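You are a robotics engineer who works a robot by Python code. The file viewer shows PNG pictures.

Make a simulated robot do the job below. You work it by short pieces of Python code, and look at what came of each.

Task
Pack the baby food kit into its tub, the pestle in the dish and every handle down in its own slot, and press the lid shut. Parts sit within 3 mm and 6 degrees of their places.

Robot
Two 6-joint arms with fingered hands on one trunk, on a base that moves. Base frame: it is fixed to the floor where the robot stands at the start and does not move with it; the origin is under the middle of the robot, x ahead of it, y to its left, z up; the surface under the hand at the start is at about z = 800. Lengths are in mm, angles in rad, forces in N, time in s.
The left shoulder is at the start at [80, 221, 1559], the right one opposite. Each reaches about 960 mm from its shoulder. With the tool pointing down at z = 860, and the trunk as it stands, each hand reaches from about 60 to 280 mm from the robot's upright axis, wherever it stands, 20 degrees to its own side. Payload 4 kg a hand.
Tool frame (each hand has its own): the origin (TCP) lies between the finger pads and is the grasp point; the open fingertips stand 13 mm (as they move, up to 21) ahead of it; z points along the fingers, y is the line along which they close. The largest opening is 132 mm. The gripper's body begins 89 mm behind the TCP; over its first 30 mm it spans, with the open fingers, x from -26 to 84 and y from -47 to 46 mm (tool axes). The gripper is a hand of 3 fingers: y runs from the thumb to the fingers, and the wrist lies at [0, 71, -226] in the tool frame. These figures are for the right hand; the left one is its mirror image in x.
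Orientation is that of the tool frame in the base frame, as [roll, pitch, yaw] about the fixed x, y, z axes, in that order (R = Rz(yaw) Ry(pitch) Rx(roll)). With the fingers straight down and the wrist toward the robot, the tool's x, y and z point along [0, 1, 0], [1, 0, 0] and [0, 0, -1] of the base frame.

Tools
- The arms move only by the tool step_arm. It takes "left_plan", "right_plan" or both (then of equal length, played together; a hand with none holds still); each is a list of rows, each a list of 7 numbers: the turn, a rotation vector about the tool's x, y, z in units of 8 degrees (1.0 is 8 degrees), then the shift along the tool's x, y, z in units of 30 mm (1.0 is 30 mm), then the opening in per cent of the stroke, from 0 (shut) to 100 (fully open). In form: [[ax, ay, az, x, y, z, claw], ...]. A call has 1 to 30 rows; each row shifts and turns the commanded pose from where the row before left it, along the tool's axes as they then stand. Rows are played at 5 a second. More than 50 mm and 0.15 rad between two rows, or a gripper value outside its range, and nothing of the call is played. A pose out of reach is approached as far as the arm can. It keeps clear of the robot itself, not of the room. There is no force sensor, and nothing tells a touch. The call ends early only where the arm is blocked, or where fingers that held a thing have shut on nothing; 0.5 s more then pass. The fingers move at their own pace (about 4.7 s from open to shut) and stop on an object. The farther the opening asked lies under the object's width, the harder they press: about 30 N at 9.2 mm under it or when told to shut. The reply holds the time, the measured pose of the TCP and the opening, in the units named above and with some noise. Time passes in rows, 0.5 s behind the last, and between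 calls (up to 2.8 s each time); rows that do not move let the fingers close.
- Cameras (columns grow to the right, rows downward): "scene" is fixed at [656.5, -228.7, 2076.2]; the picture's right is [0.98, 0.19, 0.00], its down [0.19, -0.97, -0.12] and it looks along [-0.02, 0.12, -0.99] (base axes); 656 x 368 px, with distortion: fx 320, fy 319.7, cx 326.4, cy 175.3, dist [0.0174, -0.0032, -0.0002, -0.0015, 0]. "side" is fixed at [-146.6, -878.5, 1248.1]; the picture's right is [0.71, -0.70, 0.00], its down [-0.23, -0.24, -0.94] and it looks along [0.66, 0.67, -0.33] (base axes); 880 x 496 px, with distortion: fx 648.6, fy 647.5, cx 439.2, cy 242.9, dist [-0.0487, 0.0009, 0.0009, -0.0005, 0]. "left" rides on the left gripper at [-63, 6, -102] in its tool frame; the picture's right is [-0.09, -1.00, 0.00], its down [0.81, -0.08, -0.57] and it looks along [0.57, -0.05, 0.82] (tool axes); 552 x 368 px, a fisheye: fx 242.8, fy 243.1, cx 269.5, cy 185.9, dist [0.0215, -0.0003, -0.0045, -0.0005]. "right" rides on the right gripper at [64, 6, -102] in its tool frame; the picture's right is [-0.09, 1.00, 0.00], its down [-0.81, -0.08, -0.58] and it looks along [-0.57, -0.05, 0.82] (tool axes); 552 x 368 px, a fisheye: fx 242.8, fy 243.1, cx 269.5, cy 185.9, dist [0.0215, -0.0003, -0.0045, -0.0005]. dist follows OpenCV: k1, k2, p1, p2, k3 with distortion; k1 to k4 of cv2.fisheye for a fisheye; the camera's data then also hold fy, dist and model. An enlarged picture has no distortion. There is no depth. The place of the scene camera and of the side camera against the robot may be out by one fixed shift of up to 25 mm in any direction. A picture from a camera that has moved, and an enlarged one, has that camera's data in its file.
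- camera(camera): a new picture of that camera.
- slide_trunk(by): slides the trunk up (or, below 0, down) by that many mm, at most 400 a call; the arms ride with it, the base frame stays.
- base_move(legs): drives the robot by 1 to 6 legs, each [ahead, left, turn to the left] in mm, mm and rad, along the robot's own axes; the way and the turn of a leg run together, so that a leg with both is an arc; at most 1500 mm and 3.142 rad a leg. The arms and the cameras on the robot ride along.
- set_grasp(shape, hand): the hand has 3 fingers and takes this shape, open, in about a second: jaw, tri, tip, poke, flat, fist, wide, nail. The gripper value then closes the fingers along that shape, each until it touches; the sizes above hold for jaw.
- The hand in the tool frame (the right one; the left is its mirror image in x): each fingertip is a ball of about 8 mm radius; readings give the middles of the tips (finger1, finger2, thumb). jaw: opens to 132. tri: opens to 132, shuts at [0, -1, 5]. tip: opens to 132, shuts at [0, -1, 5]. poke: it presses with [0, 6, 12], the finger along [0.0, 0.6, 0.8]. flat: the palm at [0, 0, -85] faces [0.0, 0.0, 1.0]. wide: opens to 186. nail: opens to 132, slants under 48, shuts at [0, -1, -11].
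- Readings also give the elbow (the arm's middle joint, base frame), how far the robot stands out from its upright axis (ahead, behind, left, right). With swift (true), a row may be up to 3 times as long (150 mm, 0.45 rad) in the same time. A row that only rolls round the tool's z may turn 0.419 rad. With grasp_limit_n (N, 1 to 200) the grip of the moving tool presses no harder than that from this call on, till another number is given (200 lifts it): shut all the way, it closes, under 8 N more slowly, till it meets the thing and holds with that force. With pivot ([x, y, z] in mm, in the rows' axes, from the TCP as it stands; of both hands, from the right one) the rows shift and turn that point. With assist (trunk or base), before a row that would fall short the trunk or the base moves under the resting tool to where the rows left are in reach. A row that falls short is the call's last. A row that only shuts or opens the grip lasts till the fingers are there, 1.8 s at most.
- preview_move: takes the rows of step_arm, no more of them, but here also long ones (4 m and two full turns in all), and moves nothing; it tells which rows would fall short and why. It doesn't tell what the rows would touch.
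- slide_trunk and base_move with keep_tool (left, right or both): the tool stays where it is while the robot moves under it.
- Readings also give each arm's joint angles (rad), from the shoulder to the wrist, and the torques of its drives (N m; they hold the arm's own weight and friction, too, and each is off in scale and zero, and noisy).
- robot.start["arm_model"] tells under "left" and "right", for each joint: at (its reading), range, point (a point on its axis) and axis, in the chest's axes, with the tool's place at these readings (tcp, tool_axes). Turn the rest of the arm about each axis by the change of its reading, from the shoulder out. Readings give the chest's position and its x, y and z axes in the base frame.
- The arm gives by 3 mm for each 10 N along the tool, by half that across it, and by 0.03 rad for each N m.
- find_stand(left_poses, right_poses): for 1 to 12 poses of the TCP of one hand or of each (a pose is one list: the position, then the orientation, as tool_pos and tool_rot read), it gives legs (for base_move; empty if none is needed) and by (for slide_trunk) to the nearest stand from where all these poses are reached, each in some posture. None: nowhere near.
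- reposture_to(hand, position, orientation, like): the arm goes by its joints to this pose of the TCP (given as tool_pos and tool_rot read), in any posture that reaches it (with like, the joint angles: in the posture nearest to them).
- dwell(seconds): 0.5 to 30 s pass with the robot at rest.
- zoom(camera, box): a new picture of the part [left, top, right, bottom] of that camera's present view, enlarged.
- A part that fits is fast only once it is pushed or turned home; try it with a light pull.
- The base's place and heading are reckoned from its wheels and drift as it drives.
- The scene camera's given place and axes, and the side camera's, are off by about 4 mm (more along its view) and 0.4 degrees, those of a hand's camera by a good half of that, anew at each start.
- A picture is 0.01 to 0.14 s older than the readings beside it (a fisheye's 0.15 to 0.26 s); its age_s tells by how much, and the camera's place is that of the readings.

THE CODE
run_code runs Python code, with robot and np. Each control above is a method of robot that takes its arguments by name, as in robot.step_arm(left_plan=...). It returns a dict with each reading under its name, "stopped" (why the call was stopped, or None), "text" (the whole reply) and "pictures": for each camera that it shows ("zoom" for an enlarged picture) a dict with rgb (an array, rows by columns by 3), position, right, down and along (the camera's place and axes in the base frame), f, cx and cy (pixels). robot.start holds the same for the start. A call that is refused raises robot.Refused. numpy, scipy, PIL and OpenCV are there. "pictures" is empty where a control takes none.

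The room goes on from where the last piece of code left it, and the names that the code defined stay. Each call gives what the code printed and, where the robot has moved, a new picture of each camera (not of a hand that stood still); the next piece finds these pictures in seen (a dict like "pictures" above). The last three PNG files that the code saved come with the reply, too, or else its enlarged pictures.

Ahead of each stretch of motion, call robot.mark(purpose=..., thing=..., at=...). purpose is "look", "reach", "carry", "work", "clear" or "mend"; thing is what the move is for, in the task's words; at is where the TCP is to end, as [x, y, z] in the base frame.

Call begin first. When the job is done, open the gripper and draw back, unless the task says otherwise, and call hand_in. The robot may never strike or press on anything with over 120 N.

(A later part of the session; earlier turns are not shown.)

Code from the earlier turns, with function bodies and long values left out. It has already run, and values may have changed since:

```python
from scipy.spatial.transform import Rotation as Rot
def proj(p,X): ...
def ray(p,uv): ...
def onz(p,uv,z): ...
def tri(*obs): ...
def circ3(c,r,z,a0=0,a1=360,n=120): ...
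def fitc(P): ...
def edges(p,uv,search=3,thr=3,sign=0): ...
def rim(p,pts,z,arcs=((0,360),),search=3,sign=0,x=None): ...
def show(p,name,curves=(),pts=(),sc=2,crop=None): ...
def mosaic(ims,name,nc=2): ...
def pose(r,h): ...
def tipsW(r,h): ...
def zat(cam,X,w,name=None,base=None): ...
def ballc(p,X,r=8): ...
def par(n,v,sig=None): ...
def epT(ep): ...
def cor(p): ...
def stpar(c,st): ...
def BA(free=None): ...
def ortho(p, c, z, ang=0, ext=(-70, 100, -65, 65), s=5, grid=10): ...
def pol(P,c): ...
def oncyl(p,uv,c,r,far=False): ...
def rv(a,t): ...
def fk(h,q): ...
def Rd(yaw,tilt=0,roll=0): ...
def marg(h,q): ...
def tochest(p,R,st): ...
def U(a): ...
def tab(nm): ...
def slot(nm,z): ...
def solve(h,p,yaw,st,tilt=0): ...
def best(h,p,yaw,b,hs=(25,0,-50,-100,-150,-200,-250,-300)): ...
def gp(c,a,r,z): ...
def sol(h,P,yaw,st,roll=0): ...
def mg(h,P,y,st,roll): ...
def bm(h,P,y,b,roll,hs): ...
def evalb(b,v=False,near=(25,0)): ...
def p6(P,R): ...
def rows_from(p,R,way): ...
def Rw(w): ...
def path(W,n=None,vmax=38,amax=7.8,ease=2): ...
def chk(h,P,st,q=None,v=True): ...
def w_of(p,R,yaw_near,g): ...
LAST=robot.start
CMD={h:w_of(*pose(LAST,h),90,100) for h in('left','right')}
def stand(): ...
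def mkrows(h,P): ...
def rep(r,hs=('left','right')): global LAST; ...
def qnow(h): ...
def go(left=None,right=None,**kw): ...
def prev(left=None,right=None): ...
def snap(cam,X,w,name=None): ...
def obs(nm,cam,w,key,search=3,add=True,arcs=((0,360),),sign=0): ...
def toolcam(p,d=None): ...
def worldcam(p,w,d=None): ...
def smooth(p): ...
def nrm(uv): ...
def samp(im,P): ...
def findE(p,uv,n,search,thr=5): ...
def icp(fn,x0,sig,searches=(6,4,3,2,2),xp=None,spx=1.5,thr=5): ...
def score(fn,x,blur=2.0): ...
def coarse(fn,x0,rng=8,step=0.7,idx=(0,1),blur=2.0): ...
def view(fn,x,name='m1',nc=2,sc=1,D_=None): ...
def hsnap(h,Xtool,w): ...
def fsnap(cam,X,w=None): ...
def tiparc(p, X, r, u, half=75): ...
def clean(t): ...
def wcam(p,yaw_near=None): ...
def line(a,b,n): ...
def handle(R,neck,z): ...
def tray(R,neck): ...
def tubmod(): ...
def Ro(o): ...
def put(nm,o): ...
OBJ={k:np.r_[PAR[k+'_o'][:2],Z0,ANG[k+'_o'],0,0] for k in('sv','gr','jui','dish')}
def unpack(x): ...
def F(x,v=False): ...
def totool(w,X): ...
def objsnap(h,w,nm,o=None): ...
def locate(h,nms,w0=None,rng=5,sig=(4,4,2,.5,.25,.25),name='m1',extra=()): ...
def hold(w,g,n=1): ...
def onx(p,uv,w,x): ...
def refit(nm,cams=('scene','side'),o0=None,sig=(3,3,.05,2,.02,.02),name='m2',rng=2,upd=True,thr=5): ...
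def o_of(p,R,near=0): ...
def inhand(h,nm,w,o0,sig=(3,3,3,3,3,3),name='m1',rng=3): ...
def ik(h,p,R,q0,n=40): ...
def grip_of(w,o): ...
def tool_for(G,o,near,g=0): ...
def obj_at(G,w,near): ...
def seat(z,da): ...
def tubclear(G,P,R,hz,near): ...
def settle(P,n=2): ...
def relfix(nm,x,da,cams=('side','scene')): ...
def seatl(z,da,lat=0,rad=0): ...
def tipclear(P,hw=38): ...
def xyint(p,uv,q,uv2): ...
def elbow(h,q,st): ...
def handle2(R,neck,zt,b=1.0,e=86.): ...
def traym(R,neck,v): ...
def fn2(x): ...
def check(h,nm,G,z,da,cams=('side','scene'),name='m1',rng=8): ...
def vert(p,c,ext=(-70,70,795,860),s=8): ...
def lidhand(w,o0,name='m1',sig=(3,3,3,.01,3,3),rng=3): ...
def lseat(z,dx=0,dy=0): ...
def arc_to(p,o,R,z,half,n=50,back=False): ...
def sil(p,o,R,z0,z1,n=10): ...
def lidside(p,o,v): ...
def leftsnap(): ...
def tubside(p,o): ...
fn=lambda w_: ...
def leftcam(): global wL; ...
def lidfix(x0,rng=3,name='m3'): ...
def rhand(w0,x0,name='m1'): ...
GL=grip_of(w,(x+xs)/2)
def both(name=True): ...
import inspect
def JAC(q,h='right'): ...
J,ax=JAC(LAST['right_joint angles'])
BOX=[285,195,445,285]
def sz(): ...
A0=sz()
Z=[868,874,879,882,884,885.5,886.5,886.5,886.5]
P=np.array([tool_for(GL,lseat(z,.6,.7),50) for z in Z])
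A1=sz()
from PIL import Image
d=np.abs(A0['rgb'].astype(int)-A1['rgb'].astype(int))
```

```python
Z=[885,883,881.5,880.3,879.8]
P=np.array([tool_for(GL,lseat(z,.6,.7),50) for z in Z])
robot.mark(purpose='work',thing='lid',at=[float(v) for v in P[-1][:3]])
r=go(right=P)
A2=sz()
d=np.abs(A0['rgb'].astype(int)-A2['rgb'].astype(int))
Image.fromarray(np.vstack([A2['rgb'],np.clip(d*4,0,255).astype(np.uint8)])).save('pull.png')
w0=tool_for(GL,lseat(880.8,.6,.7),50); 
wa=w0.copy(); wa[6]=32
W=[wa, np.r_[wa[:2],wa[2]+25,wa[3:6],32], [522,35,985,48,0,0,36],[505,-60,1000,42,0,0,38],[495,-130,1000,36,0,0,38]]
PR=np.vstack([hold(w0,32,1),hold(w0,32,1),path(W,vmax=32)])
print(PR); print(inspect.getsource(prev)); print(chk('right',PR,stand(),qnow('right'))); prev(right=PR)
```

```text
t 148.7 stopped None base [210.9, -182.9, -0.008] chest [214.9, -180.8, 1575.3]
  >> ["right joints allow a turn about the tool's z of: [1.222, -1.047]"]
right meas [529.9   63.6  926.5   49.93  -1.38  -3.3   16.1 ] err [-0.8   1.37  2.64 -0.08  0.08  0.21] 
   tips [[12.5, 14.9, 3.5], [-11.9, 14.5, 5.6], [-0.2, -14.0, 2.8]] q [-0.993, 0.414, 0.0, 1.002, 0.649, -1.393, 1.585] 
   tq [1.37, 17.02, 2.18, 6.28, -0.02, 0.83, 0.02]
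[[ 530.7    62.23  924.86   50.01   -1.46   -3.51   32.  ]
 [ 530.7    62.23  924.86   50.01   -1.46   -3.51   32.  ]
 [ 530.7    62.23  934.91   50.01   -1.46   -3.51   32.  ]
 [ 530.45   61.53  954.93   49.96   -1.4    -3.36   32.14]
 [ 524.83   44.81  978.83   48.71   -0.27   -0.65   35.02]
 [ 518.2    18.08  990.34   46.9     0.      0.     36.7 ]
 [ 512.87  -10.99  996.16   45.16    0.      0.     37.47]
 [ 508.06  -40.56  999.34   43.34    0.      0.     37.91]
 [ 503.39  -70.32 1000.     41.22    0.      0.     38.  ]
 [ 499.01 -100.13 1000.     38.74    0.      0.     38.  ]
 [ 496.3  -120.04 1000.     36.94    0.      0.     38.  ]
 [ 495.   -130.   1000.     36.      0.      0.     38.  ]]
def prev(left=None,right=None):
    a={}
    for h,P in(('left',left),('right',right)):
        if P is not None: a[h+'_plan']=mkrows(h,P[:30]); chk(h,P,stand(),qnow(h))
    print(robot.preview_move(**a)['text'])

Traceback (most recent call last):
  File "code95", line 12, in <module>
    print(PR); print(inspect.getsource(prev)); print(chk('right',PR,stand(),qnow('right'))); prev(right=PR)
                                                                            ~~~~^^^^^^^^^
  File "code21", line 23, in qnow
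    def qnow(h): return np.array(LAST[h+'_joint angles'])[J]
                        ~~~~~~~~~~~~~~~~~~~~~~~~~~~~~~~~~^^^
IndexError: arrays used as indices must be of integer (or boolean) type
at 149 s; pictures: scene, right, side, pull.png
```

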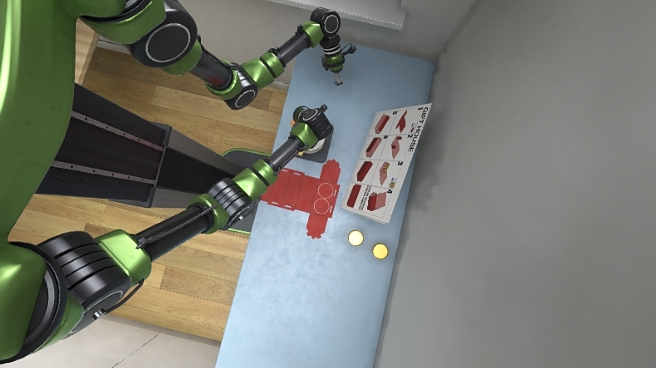

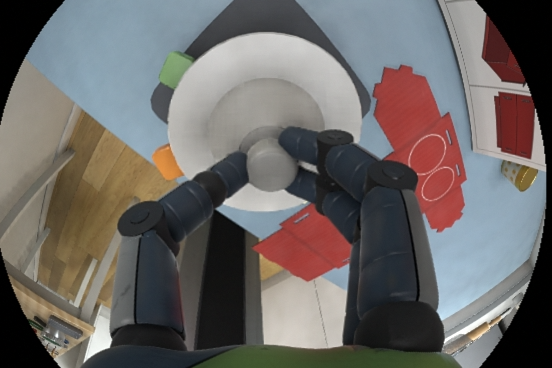

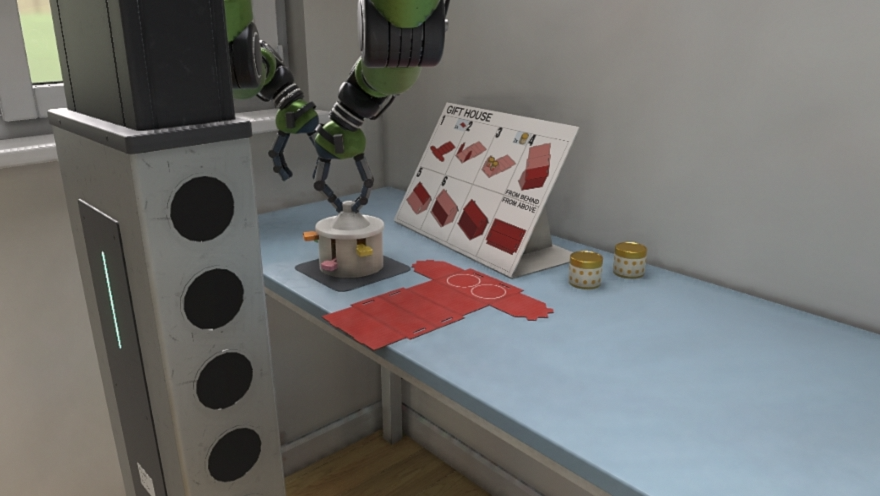

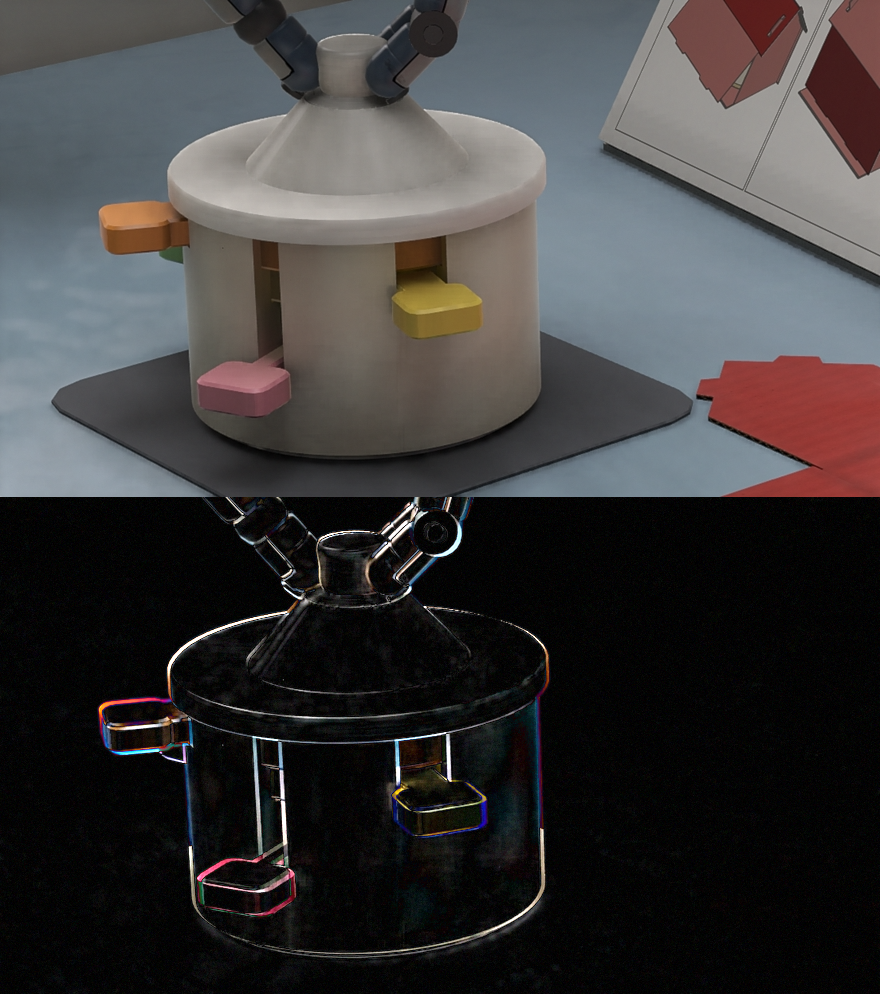

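```python
J=[0,1,3,4,5,6]
prev(right=PR)
```

```text
right rows 12 worst (np.float64(0.34), 6, 11) end [0.34 6.  ] min j4 0.98 max step [0.05 0.08 0.18 0.04 0.07 0.04]
every row is in reach
right fingertips at the last pose, as now bent (base frame): [[514.0, -136.0, 996.0], [495.0, -150.0, 995.0], [488.0, -120.0, 997.0]]
at 149 s; pictures: scene, side
```

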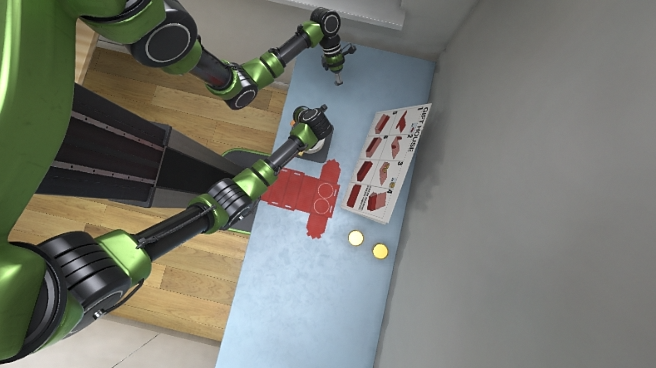

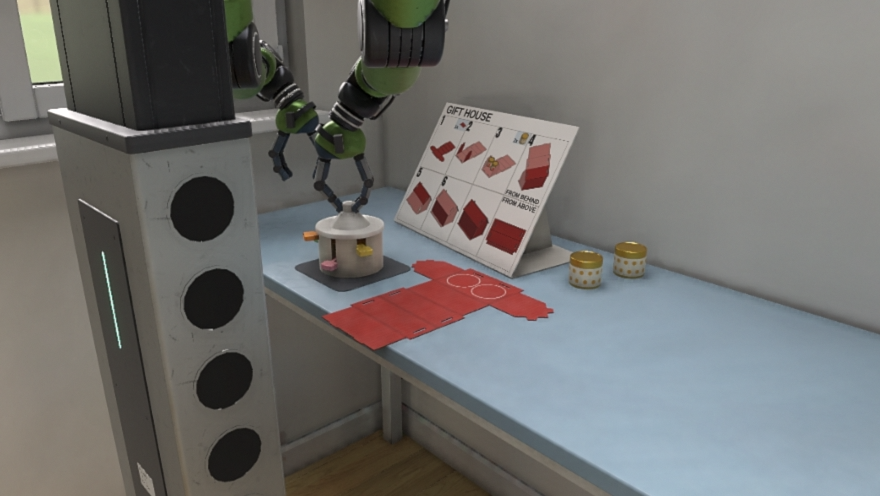

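```python
robot.mark(purpose='clear',thing='lid',at=[495,-130,1000])
r=go(right=hold(CMD['right'],32,1))
if r['right_gripper_width']>32:
    r=go(right=PR[2:])
A3=sz()
Image.fromarray(A3['rgb']).save('fin.png')
```

```text
t 149.9 stopped None base [211.0, -182.9, -0.008] chest [215.9, -180.9, 1575.4]
  >> ["right joints allow a turn about the tool's z of: [1.222, -1.047]"]
right meas [531.7   62.1  924.7   49.92  -1.38  -3.18  42.8 ] err [ 1.   -0.13  0.84 -0.08  0.08  0.33] 
   tips [[12.1, 29.6, 5.5], [-11.6, 29.1, 5.5], [0.1, -29.8, 4.7]] q [-0.991, 0.414, 0.0, 1.0, 0.653, -1.391, 1.58] 
   tq [-0.24, 15.69, 2.47, 6.27, 0.74, 0.34, 0.16]
t 152.4 stopped None base [211.0, -182.9, -0.008] chest [213.7, -181.8, 1574.6]
  >> ["right joints allow a turn about the tool's z of: [1.047, -0.524]"]
right meas [ 494.9  -130.5   999.7    36.04    0.11    0.32   49.  ] err [-0.1  -0.5  -0.3   0.04  0.11  0.32] 
   tips [[12.4, 32.6, 5.4], [-12.0, 32.7, 5.6], [-0.3, -34.3, 4.5]] q [-0.726, -0.152, 0.0, 1.915, 0.703, -1.653, 1.763] 
   tq [-0.72, 6.21, 2.33, 6.75, 0.7, 0.39, 0.19]
at 152 s; pictures: scene, right, side, fin.png
```

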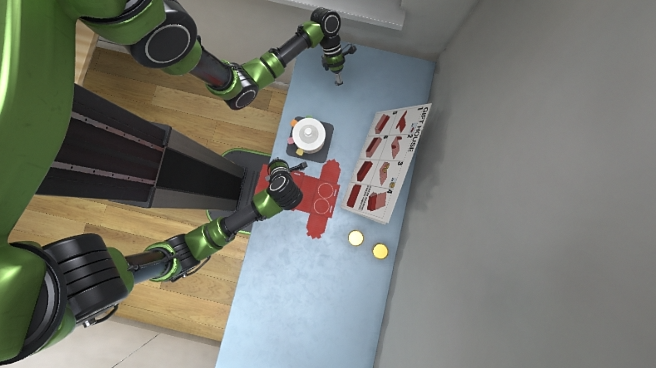

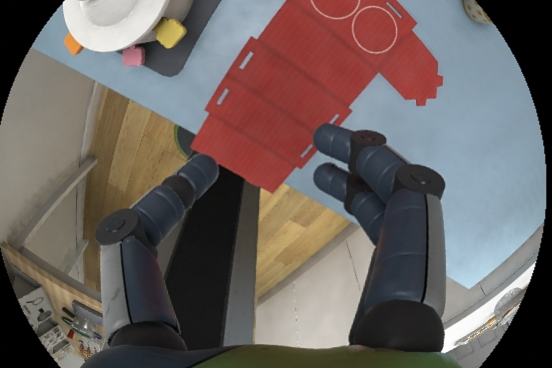

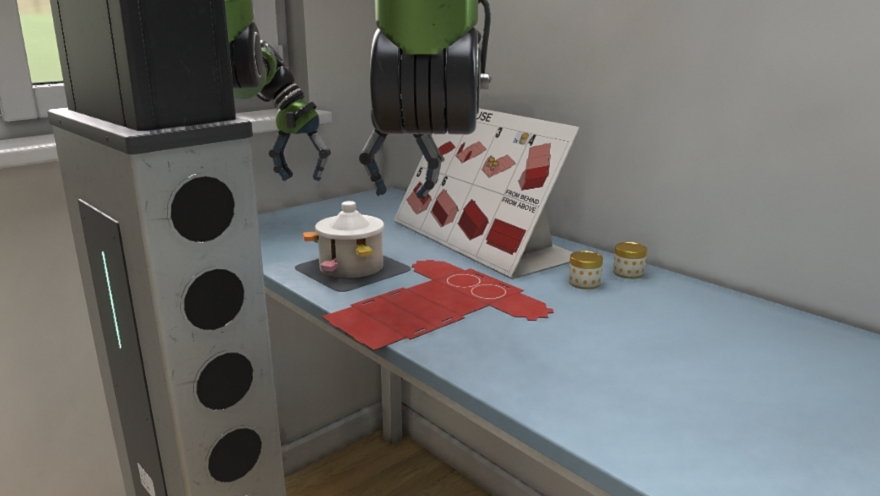

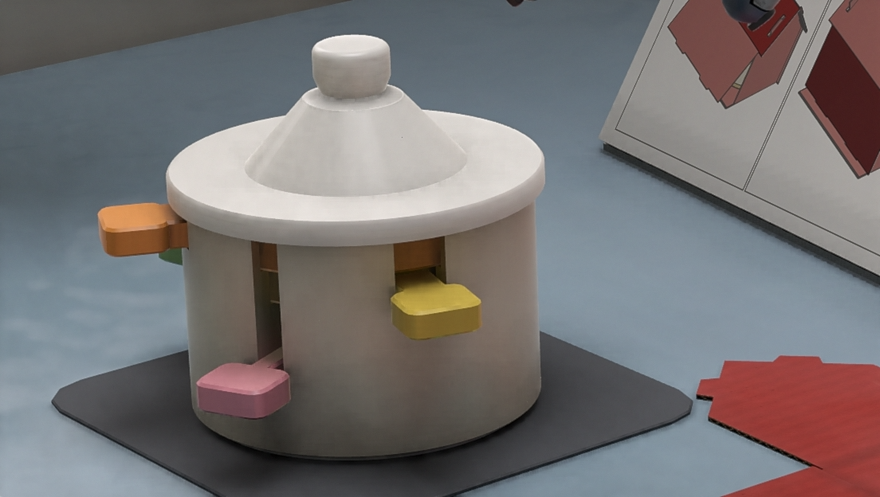

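```python
xs,pd=lidfix(lseat(881.3,-1,1.3),3,None)
T=np.r_[OBJ['tub'][:2],850]
ims=[robot.zoom(camera='scene',box=[255,105,365,167])['pictures']['zoom']['rgb'], robot.zoom(camera='right',box=[55,0,205,100])['pictures']['zoom']['rgb']]
try: ims.append(hsnap('left',totool(T,CMD['left']),100)['rgb'])
except Exception as e: ims.append(robot.camera(camera='left')['pictures']['left']['rgb'])
H=max(i.shape[0] for i in ims)
Image.fromarray(np.hstack([np.pad(i,((0,H-i.shape[0]),(0,0),(0,0))) for i in ims])).save('f1.png')
s0=robot.start['pictures']; n1=robot.camera(camera='scene')['pictures']['scene']['rgb']; n2=robot.camera(camera='side')['pictures']['side']['rgb']
Image.fromarray(np.hstack([s0['scene']['rgb'],n1])).save('f2.png'); Image.fromarray(np.hstack([s0['side']['rgb'],n2])).save('f3.png')
```

```text
left cam moved [ 0.48 -1.36  0.57  0.02  0.01  0.01] {'n': 111, 'tot': 328, 'inl': 79, 'med': 0.52}
lid fixed: off [ -1.49   0.44 881.8 ] tilt [0.11 0.04] sd [0.13 0.15 0.05 0.01 0.08 0.07] {'n': 330, 'tot': 530, 'inl': 292, 'med': 0.31}
at 152 s; pictures: f1.png, f2.png, f3.png
```

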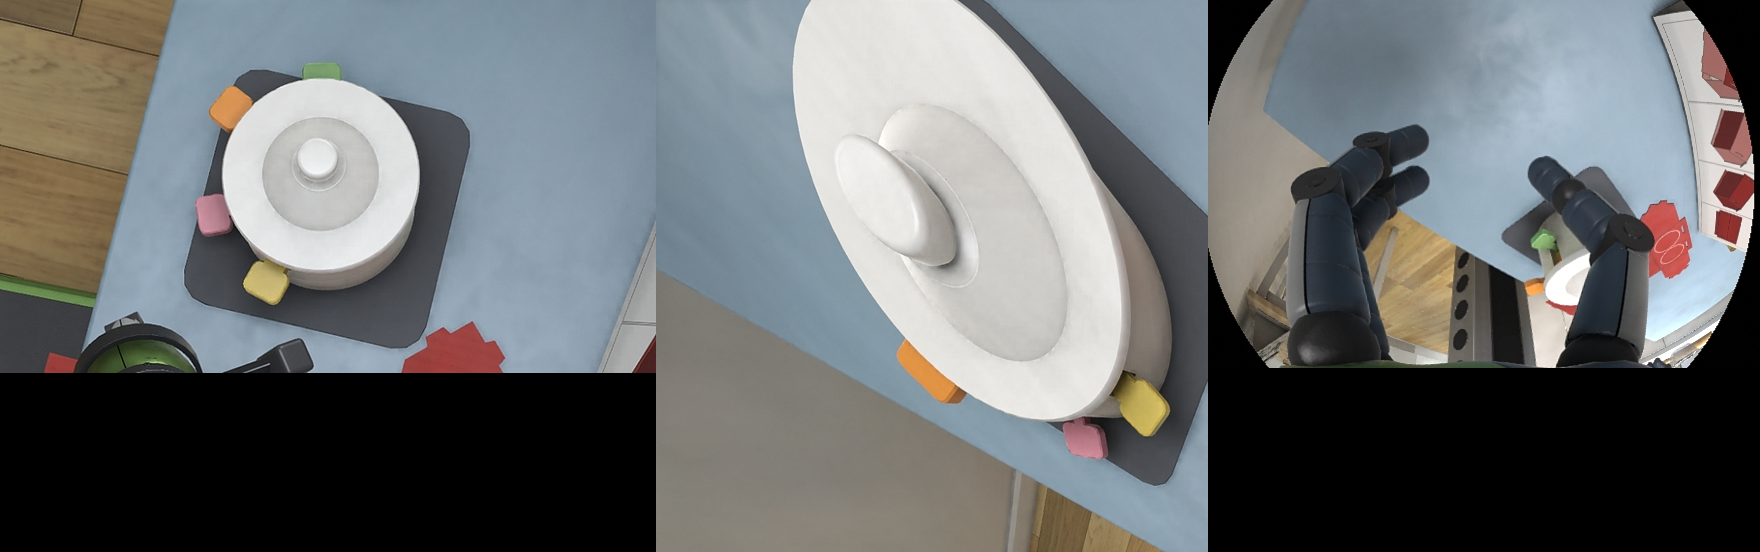

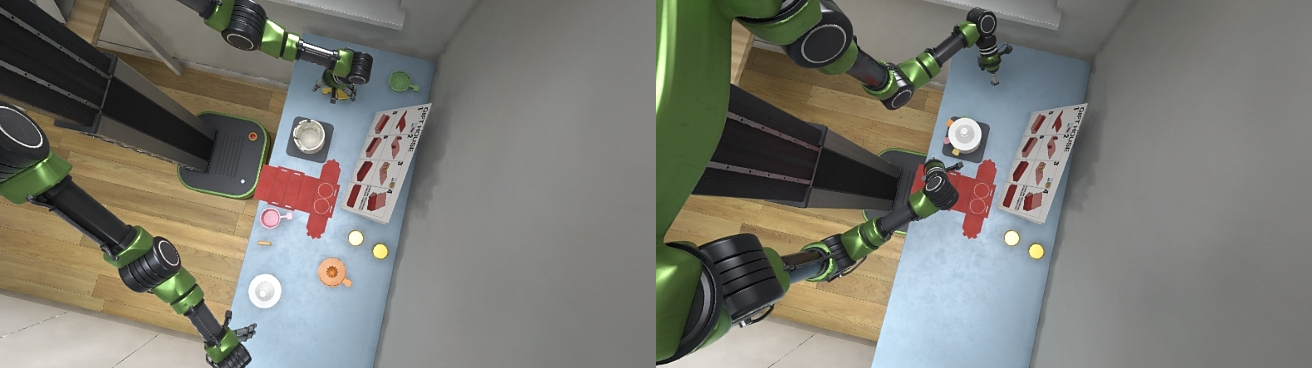

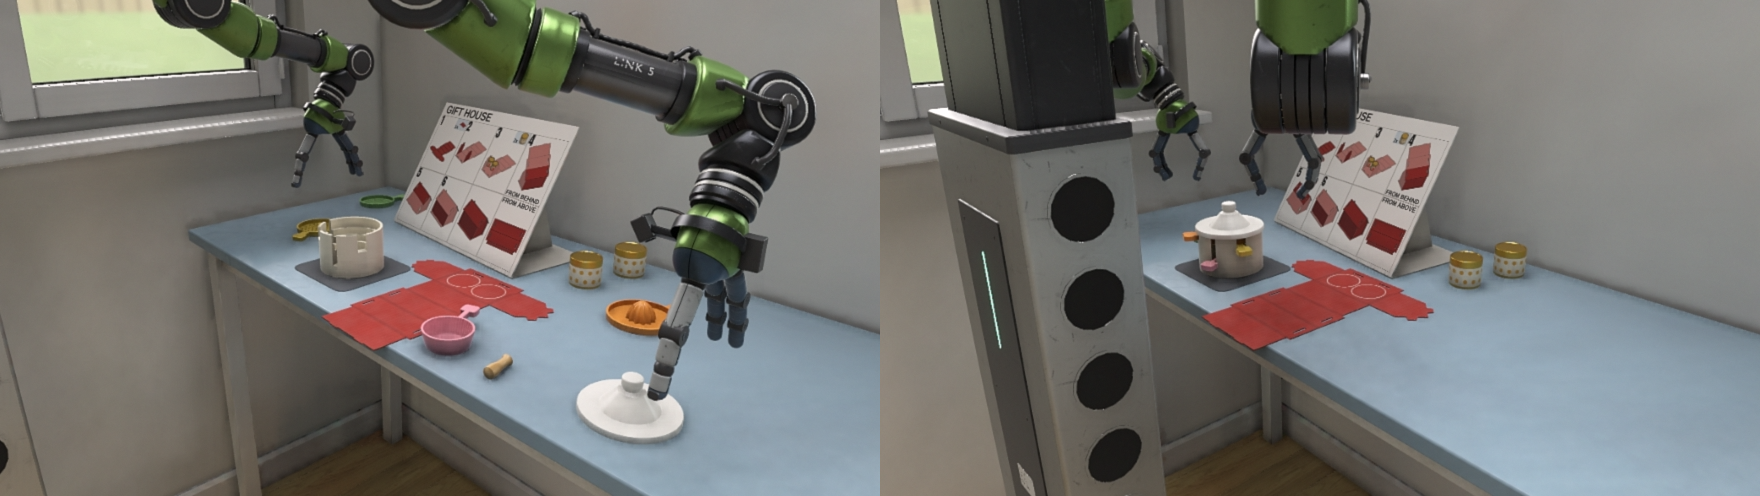

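Request:
hand_in()

```text
Handed in.
```

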